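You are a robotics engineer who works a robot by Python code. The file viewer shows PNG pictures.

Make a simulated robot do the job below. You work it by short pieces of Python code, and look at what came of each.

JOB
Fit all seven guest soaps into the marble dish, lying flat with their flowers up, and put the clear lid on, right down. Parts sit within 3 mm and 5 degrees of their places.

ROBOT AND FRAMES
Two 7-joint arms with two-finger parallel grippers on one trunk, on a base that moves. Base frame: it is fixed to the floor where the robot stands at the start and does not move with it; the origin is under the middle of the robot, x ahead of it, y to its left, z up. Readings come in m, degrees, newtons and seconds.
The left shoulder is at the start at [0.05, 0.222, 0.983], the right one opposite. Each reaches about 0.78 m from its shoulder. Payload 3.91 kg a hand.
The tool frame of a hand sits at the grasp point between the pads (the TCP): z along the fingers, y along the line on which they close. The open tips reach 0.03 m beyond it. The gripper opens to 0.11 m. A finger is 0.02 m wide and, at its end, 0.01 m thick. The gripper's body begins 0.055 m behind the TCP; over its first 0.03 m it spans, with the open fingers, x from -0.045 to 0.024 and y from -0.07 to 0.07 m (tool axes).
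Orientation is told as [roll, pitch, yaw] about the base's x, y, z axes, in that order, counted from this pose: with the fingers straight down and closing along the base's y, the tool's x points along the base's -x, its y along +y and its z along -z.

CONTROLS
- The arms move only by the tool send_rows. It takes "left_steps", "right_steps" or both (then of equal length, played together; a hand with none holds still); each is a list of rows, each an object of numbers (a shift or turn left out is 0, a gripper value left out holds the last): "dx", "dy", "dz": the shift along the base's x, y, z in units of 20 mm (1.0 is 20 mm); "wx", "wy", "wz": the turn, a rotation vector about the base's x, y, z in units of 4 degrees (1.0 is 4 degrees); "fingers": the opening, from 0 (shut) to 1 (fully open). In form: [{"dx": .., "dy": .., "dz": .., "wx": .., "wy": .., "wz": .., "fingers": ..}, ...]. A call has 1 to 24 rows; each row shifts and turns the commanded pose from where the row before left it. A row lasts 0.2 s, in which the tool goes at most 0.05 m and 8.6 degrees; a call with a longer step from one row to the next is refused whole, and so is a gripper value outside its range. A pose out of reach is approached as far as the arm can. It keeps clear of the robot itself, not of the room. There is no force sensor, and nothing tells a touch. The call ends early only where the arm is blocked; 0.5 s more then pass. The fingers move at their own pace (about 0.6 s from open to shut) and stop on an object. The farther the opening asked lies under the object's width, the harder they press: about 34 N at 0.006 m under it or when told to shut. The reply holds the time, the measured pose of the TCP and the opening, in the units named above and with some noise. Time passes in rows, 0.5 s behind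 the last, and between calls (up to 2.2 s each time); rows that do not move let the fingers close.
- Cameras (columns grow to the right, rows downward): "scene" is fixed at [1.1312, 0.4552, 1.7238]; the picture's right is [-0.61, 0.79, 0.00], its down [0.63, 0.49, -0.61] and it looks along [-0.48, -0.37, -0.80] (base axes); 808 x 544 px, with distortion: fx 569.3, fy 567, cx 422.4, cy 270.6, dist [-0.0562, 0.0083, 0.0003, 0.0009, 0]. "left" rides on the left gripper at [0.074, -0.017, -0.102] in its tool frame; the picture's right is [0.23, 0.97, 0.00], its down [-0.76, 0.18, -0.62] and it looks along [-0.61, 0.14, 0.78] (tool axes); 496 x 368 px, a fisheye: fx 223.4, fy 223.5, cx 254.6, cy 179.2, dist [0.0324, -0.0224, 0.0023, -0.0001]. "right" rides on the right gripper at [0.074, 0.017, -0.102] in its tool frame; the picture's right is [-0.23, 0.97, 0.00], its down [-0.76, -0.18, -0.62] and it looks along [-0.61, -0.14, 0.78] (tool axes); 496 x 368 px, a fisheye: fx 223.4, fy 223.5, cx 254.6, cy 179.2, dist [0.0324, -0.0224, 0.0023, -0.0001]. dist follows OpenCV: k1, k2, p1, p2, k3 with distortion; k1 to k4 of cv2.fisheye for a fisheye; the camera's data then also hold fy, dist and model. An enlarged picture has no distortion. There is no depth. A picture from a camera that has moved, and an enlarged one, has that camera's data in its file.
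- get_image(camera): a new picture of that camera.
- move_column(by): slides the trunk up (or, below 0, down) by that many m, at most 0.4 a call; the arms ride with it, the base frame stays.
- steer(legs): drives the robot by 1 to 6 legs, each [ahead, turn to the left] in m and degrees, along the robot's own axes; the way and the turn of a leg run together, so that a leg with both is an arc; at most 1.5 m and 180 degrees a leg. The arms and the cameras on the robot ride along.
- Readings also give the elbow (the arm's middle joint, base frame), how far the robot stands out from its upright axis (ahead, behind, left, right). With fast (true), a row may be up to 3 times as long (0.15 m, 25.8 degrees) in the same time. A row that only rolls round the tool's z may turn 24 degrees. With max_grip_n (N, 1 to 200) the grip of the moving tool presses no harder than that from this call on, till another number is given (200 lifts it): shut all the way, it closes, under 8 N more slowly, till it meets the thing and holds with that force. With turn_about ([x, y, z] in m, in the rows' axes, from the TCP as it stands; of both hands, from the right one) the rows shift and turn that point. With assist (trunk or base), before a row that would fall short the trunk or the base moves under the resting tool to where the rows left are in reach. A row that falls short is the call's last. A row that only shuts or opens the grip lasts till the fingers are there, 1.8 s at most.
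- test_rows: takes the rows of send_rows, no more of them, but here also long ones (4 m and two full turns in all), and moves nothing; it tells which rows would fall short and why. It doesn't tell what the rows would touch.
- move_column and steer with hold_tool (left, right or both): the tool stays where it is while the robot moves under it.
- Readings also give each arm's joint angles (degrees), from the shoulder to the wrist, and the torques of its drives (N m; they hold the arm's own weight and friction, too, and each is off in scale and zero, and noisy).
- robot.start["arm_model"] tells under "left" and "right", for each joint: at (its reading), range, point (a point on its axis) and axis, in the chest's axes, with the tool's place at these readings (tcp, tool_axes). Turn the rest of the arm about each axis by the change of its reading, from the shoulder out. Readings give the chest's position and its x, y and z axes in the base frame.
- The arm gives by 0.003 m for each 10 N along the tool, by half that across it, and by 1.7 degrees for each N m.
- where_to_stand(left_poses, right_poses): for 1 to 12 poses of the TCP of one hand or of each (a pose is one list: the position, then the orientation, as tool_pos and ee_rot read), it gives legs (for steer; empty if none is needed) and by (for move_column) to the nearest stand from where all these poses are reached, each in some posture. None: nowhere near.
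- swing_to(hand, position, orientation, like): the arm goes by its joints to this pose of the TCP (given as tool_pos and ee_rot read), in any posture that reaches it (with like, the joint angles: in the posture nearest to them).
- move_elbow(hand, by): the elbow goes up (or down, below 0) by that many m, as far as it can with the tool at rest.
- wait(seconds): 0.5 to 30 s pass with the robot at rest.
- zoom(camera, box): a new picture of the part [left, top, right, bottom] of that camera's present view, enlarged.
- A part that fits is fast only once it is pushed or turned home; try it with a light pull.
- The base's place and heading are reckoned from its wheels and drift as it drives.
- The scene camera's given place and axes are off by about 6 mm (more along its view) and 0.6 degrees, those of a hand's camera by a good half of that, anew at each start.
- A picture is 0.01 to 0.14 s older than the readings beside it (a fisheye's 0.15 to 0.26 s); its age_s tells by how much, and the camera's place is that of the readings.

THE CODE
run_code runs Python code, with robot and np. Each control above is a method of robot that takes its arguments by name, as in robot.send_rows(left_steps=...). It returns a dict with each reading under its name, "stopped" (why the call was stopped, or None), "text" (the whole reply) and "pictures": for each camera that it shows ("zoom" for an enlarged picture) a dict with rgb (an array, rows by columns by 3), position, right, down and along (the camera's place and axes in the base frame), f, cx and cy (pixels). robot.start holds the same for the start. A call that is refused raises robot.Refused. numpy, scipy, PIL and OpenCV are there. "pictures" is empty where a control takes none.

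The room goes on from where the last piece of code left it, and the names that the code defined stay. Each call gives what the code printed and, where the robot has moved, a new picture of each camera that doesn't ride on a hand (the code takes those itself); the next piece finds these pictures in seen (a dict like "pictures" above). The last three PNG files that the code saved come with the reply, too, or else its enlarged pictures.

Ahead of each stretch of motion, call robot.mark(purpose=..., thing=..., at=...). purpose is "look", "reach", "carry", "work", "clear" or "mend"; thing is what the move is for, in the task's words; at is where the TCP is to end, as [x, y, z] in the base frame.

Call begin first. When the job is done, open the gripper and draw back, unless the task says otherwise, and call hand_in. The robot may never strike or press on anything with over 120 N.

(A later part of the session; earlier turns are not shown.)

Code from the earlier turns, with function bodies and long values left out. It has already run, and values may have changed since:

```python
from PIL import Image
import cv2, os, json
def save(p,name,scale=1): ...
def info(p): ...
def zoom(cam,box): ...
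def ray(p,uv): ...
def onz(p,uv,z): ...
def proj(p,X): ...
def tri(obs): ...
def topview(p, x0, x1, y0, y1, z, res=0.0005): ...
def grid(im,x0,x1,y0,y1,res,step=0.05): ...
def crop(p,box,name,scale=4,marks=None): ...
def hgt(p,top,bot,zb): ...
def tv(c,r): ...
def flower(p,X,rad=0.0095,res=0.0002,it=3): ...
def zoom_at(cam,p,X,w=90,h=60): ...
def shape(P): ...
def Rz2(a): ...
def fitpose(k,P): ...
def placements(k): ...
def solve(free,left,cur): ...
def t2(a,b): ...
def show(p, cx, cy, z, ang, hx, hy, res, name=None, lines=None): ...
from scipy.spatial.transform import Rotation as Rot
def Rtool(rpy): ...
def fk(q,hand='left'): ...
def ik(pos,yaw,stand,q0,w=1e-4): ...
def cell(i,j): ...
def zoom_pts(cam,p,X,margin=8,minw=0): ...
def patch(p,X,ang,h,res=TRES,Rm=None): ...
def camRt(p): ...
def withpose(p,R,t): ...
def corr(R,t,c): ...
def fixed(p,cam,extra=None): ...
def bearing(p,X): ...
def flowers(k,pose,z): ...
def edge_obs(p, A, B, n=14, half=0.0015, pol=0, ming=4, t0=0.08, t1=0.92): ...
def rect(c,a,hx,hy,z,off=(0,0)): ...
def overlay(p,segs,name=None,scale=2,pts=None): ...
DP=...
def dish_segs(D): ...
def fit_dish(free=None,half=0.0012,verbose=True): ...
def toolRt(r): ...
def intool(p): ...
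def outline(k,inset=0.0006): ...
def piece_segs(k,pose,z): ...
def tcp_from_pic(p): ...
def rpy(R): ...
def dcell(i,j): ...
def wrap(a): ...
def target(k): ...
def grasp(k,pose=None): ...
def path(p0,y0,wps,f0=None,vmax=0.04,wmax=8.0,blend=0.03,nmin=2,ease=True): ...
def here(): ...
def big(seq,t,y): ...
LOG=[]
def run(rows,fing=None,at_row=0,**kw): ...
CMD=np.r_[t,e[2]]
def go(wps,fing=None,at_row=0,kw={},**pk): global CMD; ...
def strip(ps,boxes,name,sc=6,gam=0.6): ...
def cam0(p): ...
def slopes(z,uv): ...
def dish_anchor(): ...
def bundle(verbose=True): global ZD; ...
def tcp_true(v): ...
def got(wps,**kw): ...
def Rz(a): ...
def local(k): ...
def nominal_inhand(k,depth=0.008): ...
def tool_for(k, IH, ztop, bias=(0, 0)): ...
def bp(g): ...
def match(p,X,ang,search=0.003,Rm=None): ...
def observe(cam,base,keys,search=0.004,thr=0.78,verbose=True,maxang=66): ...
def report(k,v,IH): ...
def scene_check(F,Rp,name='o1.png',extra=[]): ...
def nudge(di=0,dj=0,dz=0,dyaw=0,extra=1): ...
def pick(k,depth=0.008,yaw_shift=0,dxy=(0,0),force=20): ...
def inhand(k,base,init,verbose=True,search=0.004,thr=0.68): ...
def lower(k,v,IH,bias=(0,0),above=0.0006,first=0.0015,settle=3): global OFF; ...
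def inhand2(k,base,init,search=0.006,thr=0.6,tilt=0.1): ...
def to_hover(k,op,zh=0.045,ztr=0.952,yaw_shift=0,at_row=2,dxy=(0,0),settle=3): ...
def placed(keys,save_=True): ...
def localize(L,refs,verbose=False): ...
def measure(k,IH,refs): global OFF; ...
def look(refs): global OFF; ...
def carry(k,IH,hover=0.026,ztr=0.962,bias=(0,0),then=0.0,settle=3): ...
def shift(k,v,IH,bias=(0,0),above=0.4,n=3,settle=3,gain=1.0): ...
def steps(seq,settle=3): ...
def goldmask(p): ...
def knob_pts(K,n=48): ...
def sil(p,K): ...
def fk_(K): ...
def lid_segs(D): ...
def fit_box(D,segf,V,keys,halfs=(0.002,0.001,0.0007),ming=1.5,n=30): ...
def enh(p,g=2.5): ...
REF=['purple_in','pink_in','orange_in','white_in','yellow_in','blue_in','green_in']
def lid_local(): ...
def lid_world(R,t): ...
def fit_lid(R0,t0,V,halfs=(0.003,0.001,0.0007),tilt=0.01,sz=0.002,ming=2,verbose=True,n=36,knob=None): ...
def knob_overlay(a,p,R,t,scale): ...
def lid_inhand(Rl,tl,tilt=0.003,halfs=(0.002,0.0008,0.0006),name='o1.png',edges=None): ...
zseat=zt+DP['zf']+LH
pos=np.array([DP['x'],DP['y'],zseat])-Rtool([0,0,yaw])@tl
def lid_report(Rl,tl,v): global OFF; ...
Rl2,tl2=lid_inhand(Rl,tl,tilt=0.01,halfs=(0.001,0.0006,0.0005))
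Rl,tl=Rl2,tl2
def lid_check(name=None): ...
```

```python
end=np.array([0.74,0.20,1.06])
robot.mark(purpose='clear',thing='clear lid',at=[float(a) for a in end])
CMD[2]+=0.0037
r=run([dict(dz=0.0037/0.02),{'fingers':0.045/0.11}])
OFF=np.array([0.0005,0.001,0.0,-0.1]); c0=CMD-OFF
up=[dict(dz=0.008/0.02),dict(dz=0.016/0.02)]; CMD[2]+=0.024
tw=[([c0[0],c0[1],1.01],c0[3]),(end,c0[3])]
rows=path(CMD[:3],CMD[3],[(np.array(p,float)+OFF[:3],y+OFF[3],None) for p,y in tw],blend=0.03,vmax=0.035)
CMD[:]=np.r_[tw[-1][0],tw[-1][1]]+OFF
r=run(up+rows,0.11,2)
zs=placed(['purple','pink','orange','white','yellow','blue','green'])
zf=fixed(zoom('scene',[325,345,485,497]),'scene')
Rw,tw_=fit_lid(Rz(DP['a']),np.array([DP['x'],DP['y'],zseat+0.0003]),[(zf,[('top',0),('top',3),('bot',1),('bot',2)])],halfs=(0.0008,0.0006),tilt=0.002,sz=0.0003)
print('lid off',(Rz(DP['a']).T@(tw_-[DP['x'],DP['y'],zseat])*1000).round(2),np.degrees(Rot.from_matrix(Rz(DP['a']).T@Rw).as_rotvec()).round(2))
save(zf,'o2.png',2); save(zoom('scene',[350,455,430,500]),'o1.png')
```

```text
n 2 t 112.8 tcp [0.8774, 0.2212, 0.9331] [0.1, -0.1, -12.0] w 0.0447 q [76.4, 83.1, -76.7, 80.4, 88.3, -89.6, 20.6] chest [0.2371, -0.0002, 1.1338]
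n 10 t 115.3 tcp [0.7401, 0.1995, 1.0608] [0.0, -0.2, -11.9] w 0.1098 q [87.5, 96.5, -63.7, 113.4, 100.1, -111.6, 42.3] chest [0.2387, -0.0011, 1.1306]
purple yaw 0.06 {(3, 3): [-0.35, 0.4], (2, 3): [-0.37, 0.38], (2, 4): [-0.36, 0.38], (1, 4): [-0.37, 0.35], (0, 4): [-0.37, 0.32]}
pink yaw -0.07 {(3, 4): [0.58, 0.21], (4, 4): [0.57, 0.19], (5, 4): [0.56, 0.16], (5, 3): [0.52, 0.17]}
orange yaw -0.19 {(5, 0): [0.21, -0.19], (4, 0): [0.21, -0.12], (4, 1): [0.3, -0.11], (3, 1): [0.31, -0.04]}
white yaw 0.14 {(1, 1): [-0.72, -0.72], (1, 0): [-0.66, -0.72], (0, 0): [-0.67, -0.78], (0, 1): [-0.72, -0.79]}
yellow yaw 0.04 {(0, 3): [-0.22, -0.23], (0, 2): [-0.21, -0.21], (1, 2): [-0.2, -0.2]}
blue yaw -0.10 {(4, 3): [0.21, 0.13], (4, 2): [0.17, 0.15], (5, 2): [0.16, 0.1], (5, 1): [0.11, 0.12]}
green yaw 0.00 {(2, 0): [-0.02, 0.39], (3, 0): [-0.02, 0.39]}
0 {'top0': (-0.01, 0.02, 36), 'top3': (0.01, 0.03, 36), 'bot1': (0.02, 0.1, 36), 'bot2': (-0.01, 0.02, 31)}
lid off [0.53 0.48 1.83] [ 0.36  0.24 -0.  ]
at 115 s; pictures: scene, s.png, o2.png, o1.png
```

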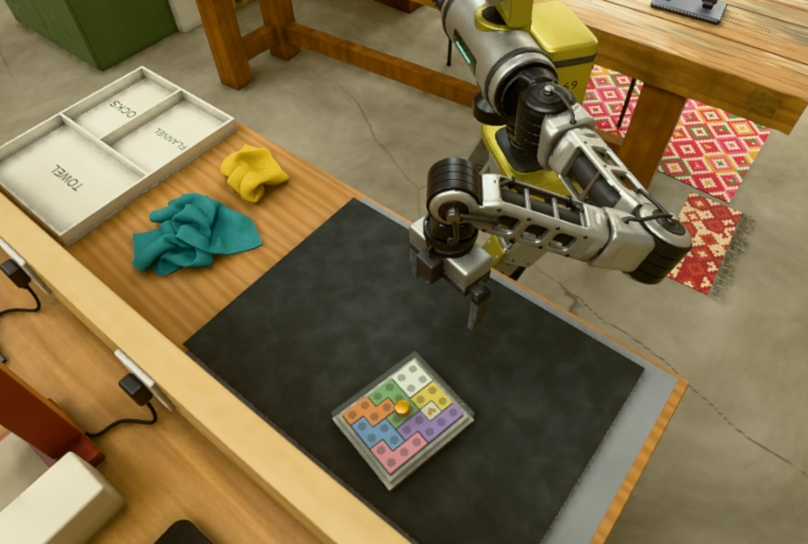

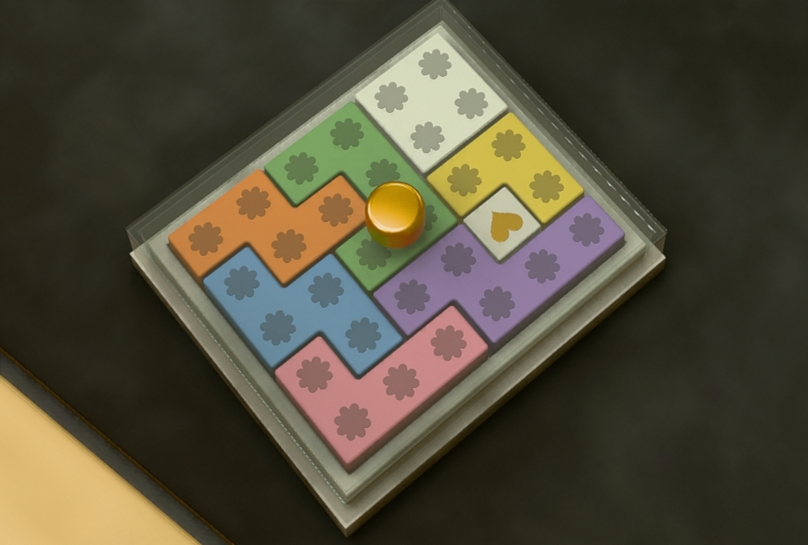

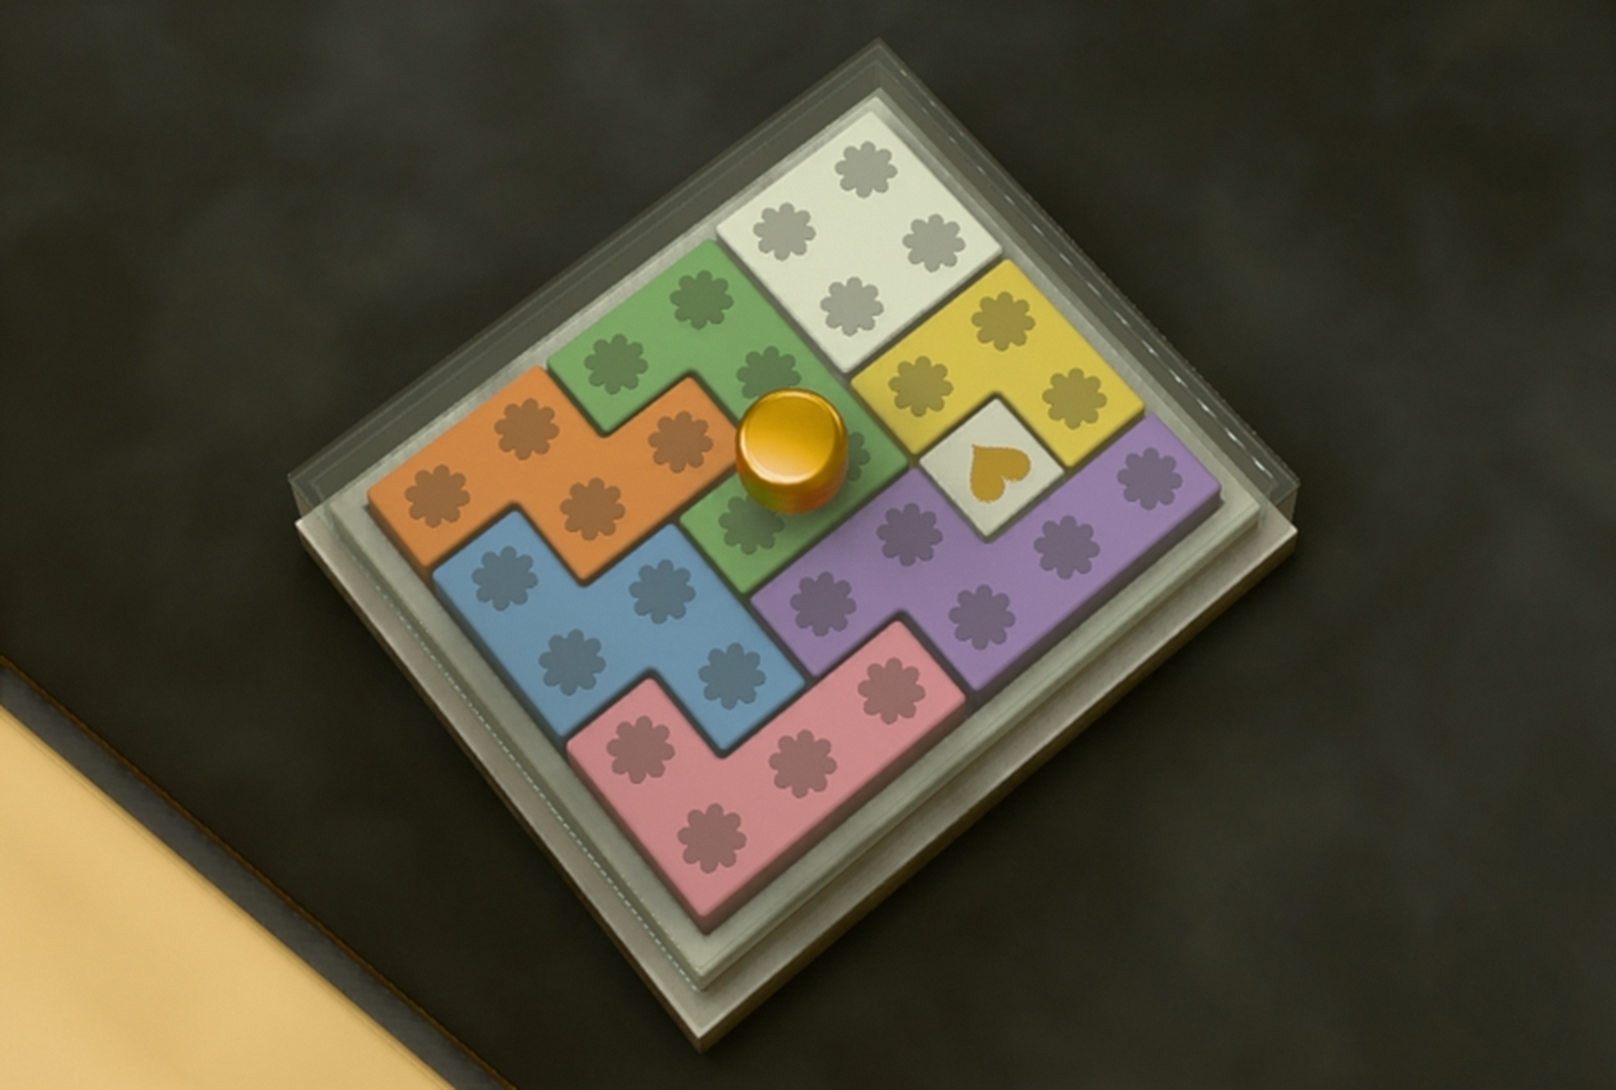

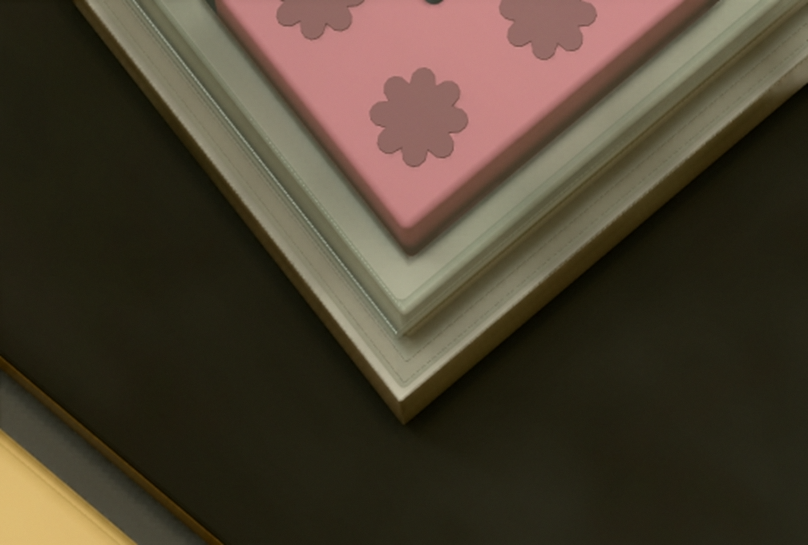

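```python
r=robot.wait(seconds=0.5)
L,t,e=here(); v=localize(L,REF); pL=fixed(L,'left',v['e'])
C=np.array([s[0] for s in rect(np.array([DP['x'],DP['y']]),DP['a'],0.086,0.074,zseat)]+[s[0] for s in rect(np.array([DP['x'],DP['y']]),DP['a'],0.086,0.074,zseat-0.04)])
zh=fixed(zoom_pts('left',pL,C,2),'left',v['e']); zf=fixed(zoom('scene',[325,345,485,497]),'scene')
Rw,tw_=fit_lid(Rz(DP['a']),np.array([DP['x'],DP['y'],zseat+0.0008]),[(zf,[('top',0),('top',3)]),(zh,[('top',1),('top',2),('top',0)])],halfs=(0.0012,0.0007),tilt=0.01,sz=0.005)
print('lid off',(Rz(DP['a']).T@(tw_-[DP['x'],DP['y'],zseat])*1000).round(2),np.degrees(Rot.from_matrix(Rz(DP['a']).T@Rw).as_rotvec()).round(2))
a=overlay(zh,sum(lid_world(Rw,tw_).values(),[]),None,2); a=knob_overlay(a,zh,Rw,tw_,2)
Image.fromarray(np.hstack([cv2.resize(np.ascontiguousarray(zh['rgb']),None,fx=2,fy=2,interpolation=cv2.INTER_CUBIC),a])).save('o1.png')
```

```text
refs 23 rms 0.30 e [ 0.4  0.1  0.4 -0.  -1.1  1.1]
0 {'top0': (-0.05, 0.05, 36), 'top3': (-0.0, 0.04, 36)}
1 {'top1': (0.03, 0.14, 36), 'top2': (0.05, 0.05, 36), 'top0': (0.46, 0.46, 36)}
lid off [-0.07 -0.15  0.35] [0.27 0.12 0.09]
at 116 s; pictures: scene, o1.png
```

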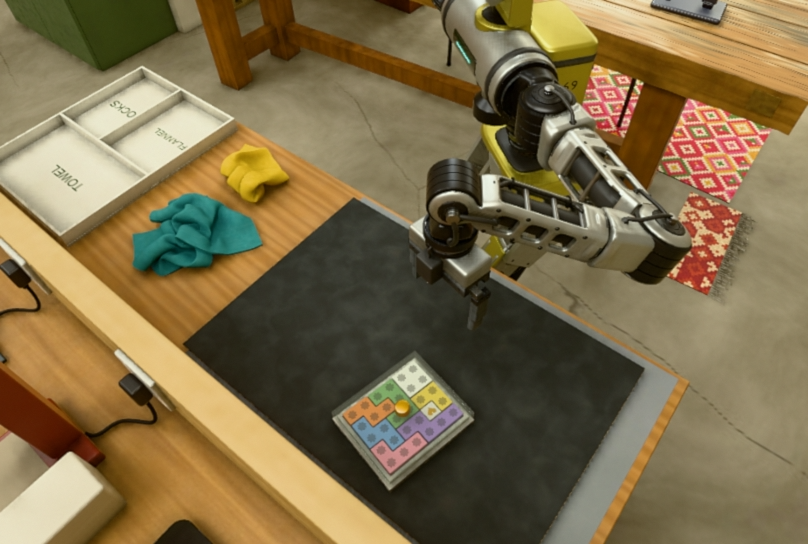

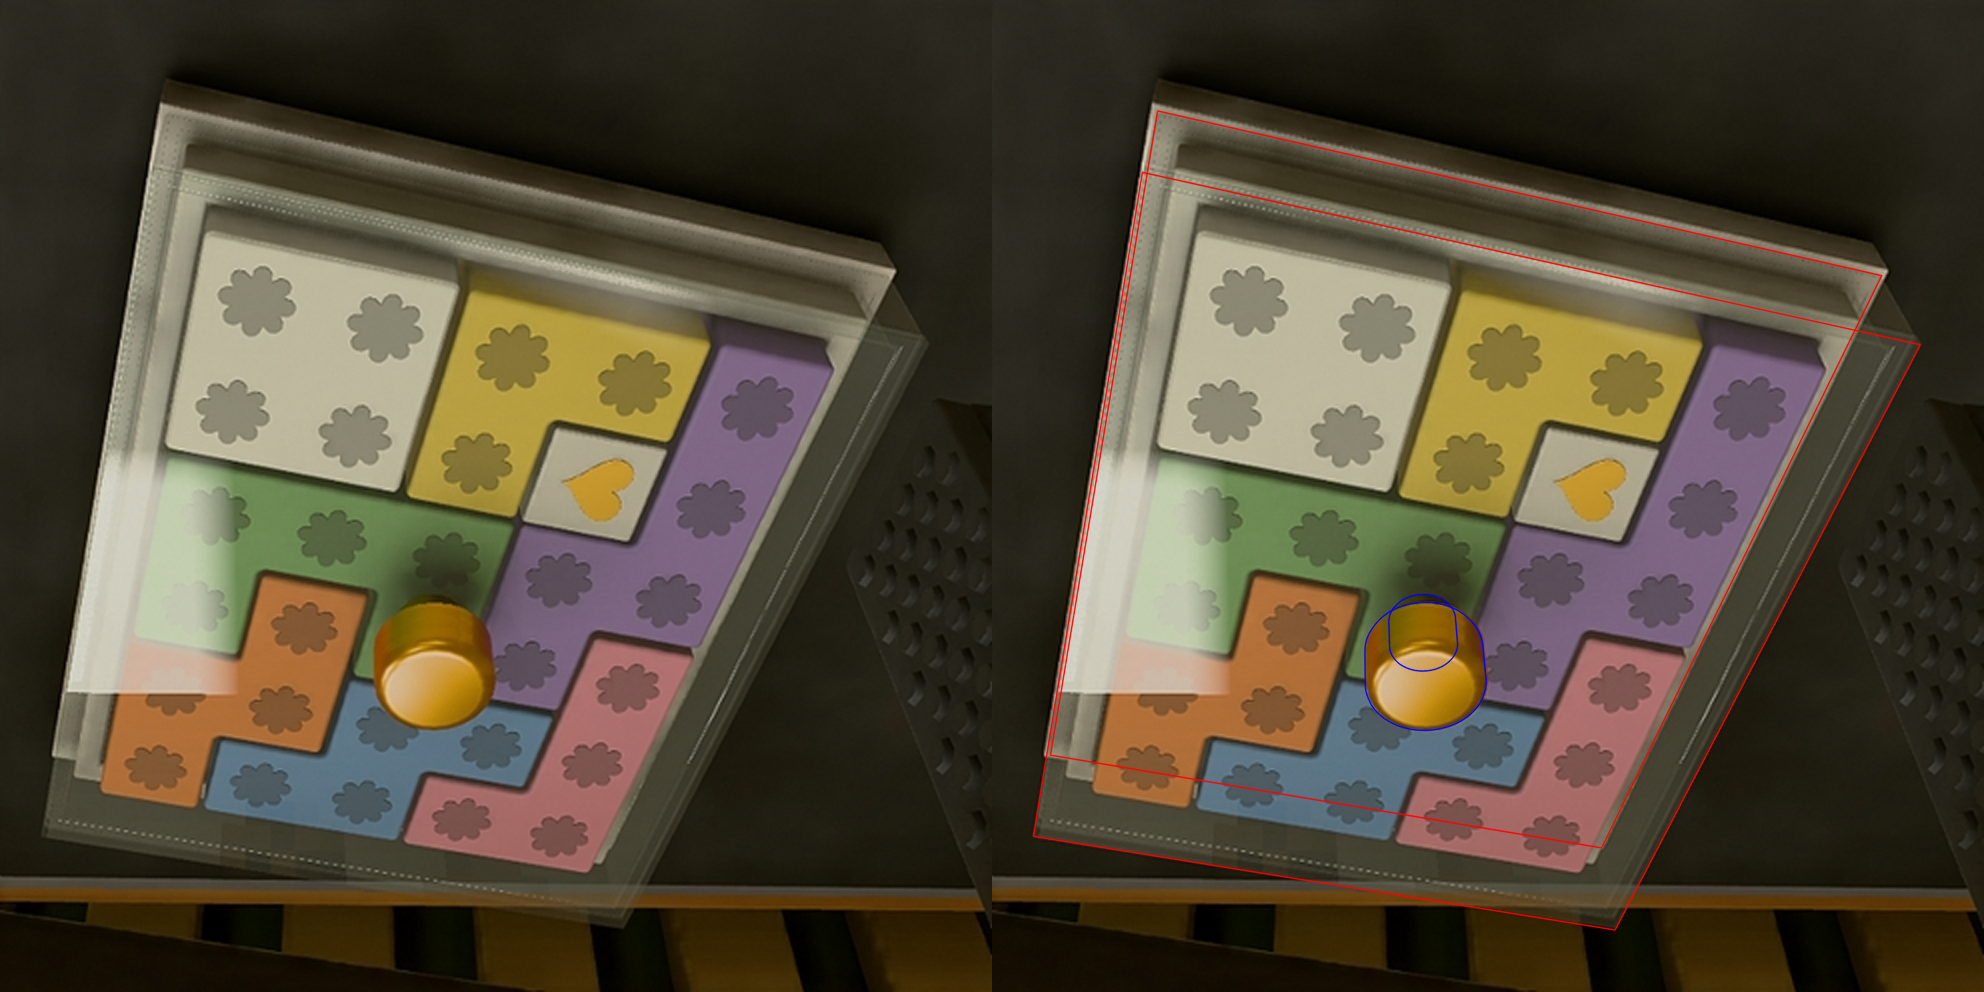

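Request:
hand_in()

```text
Handed in.
```

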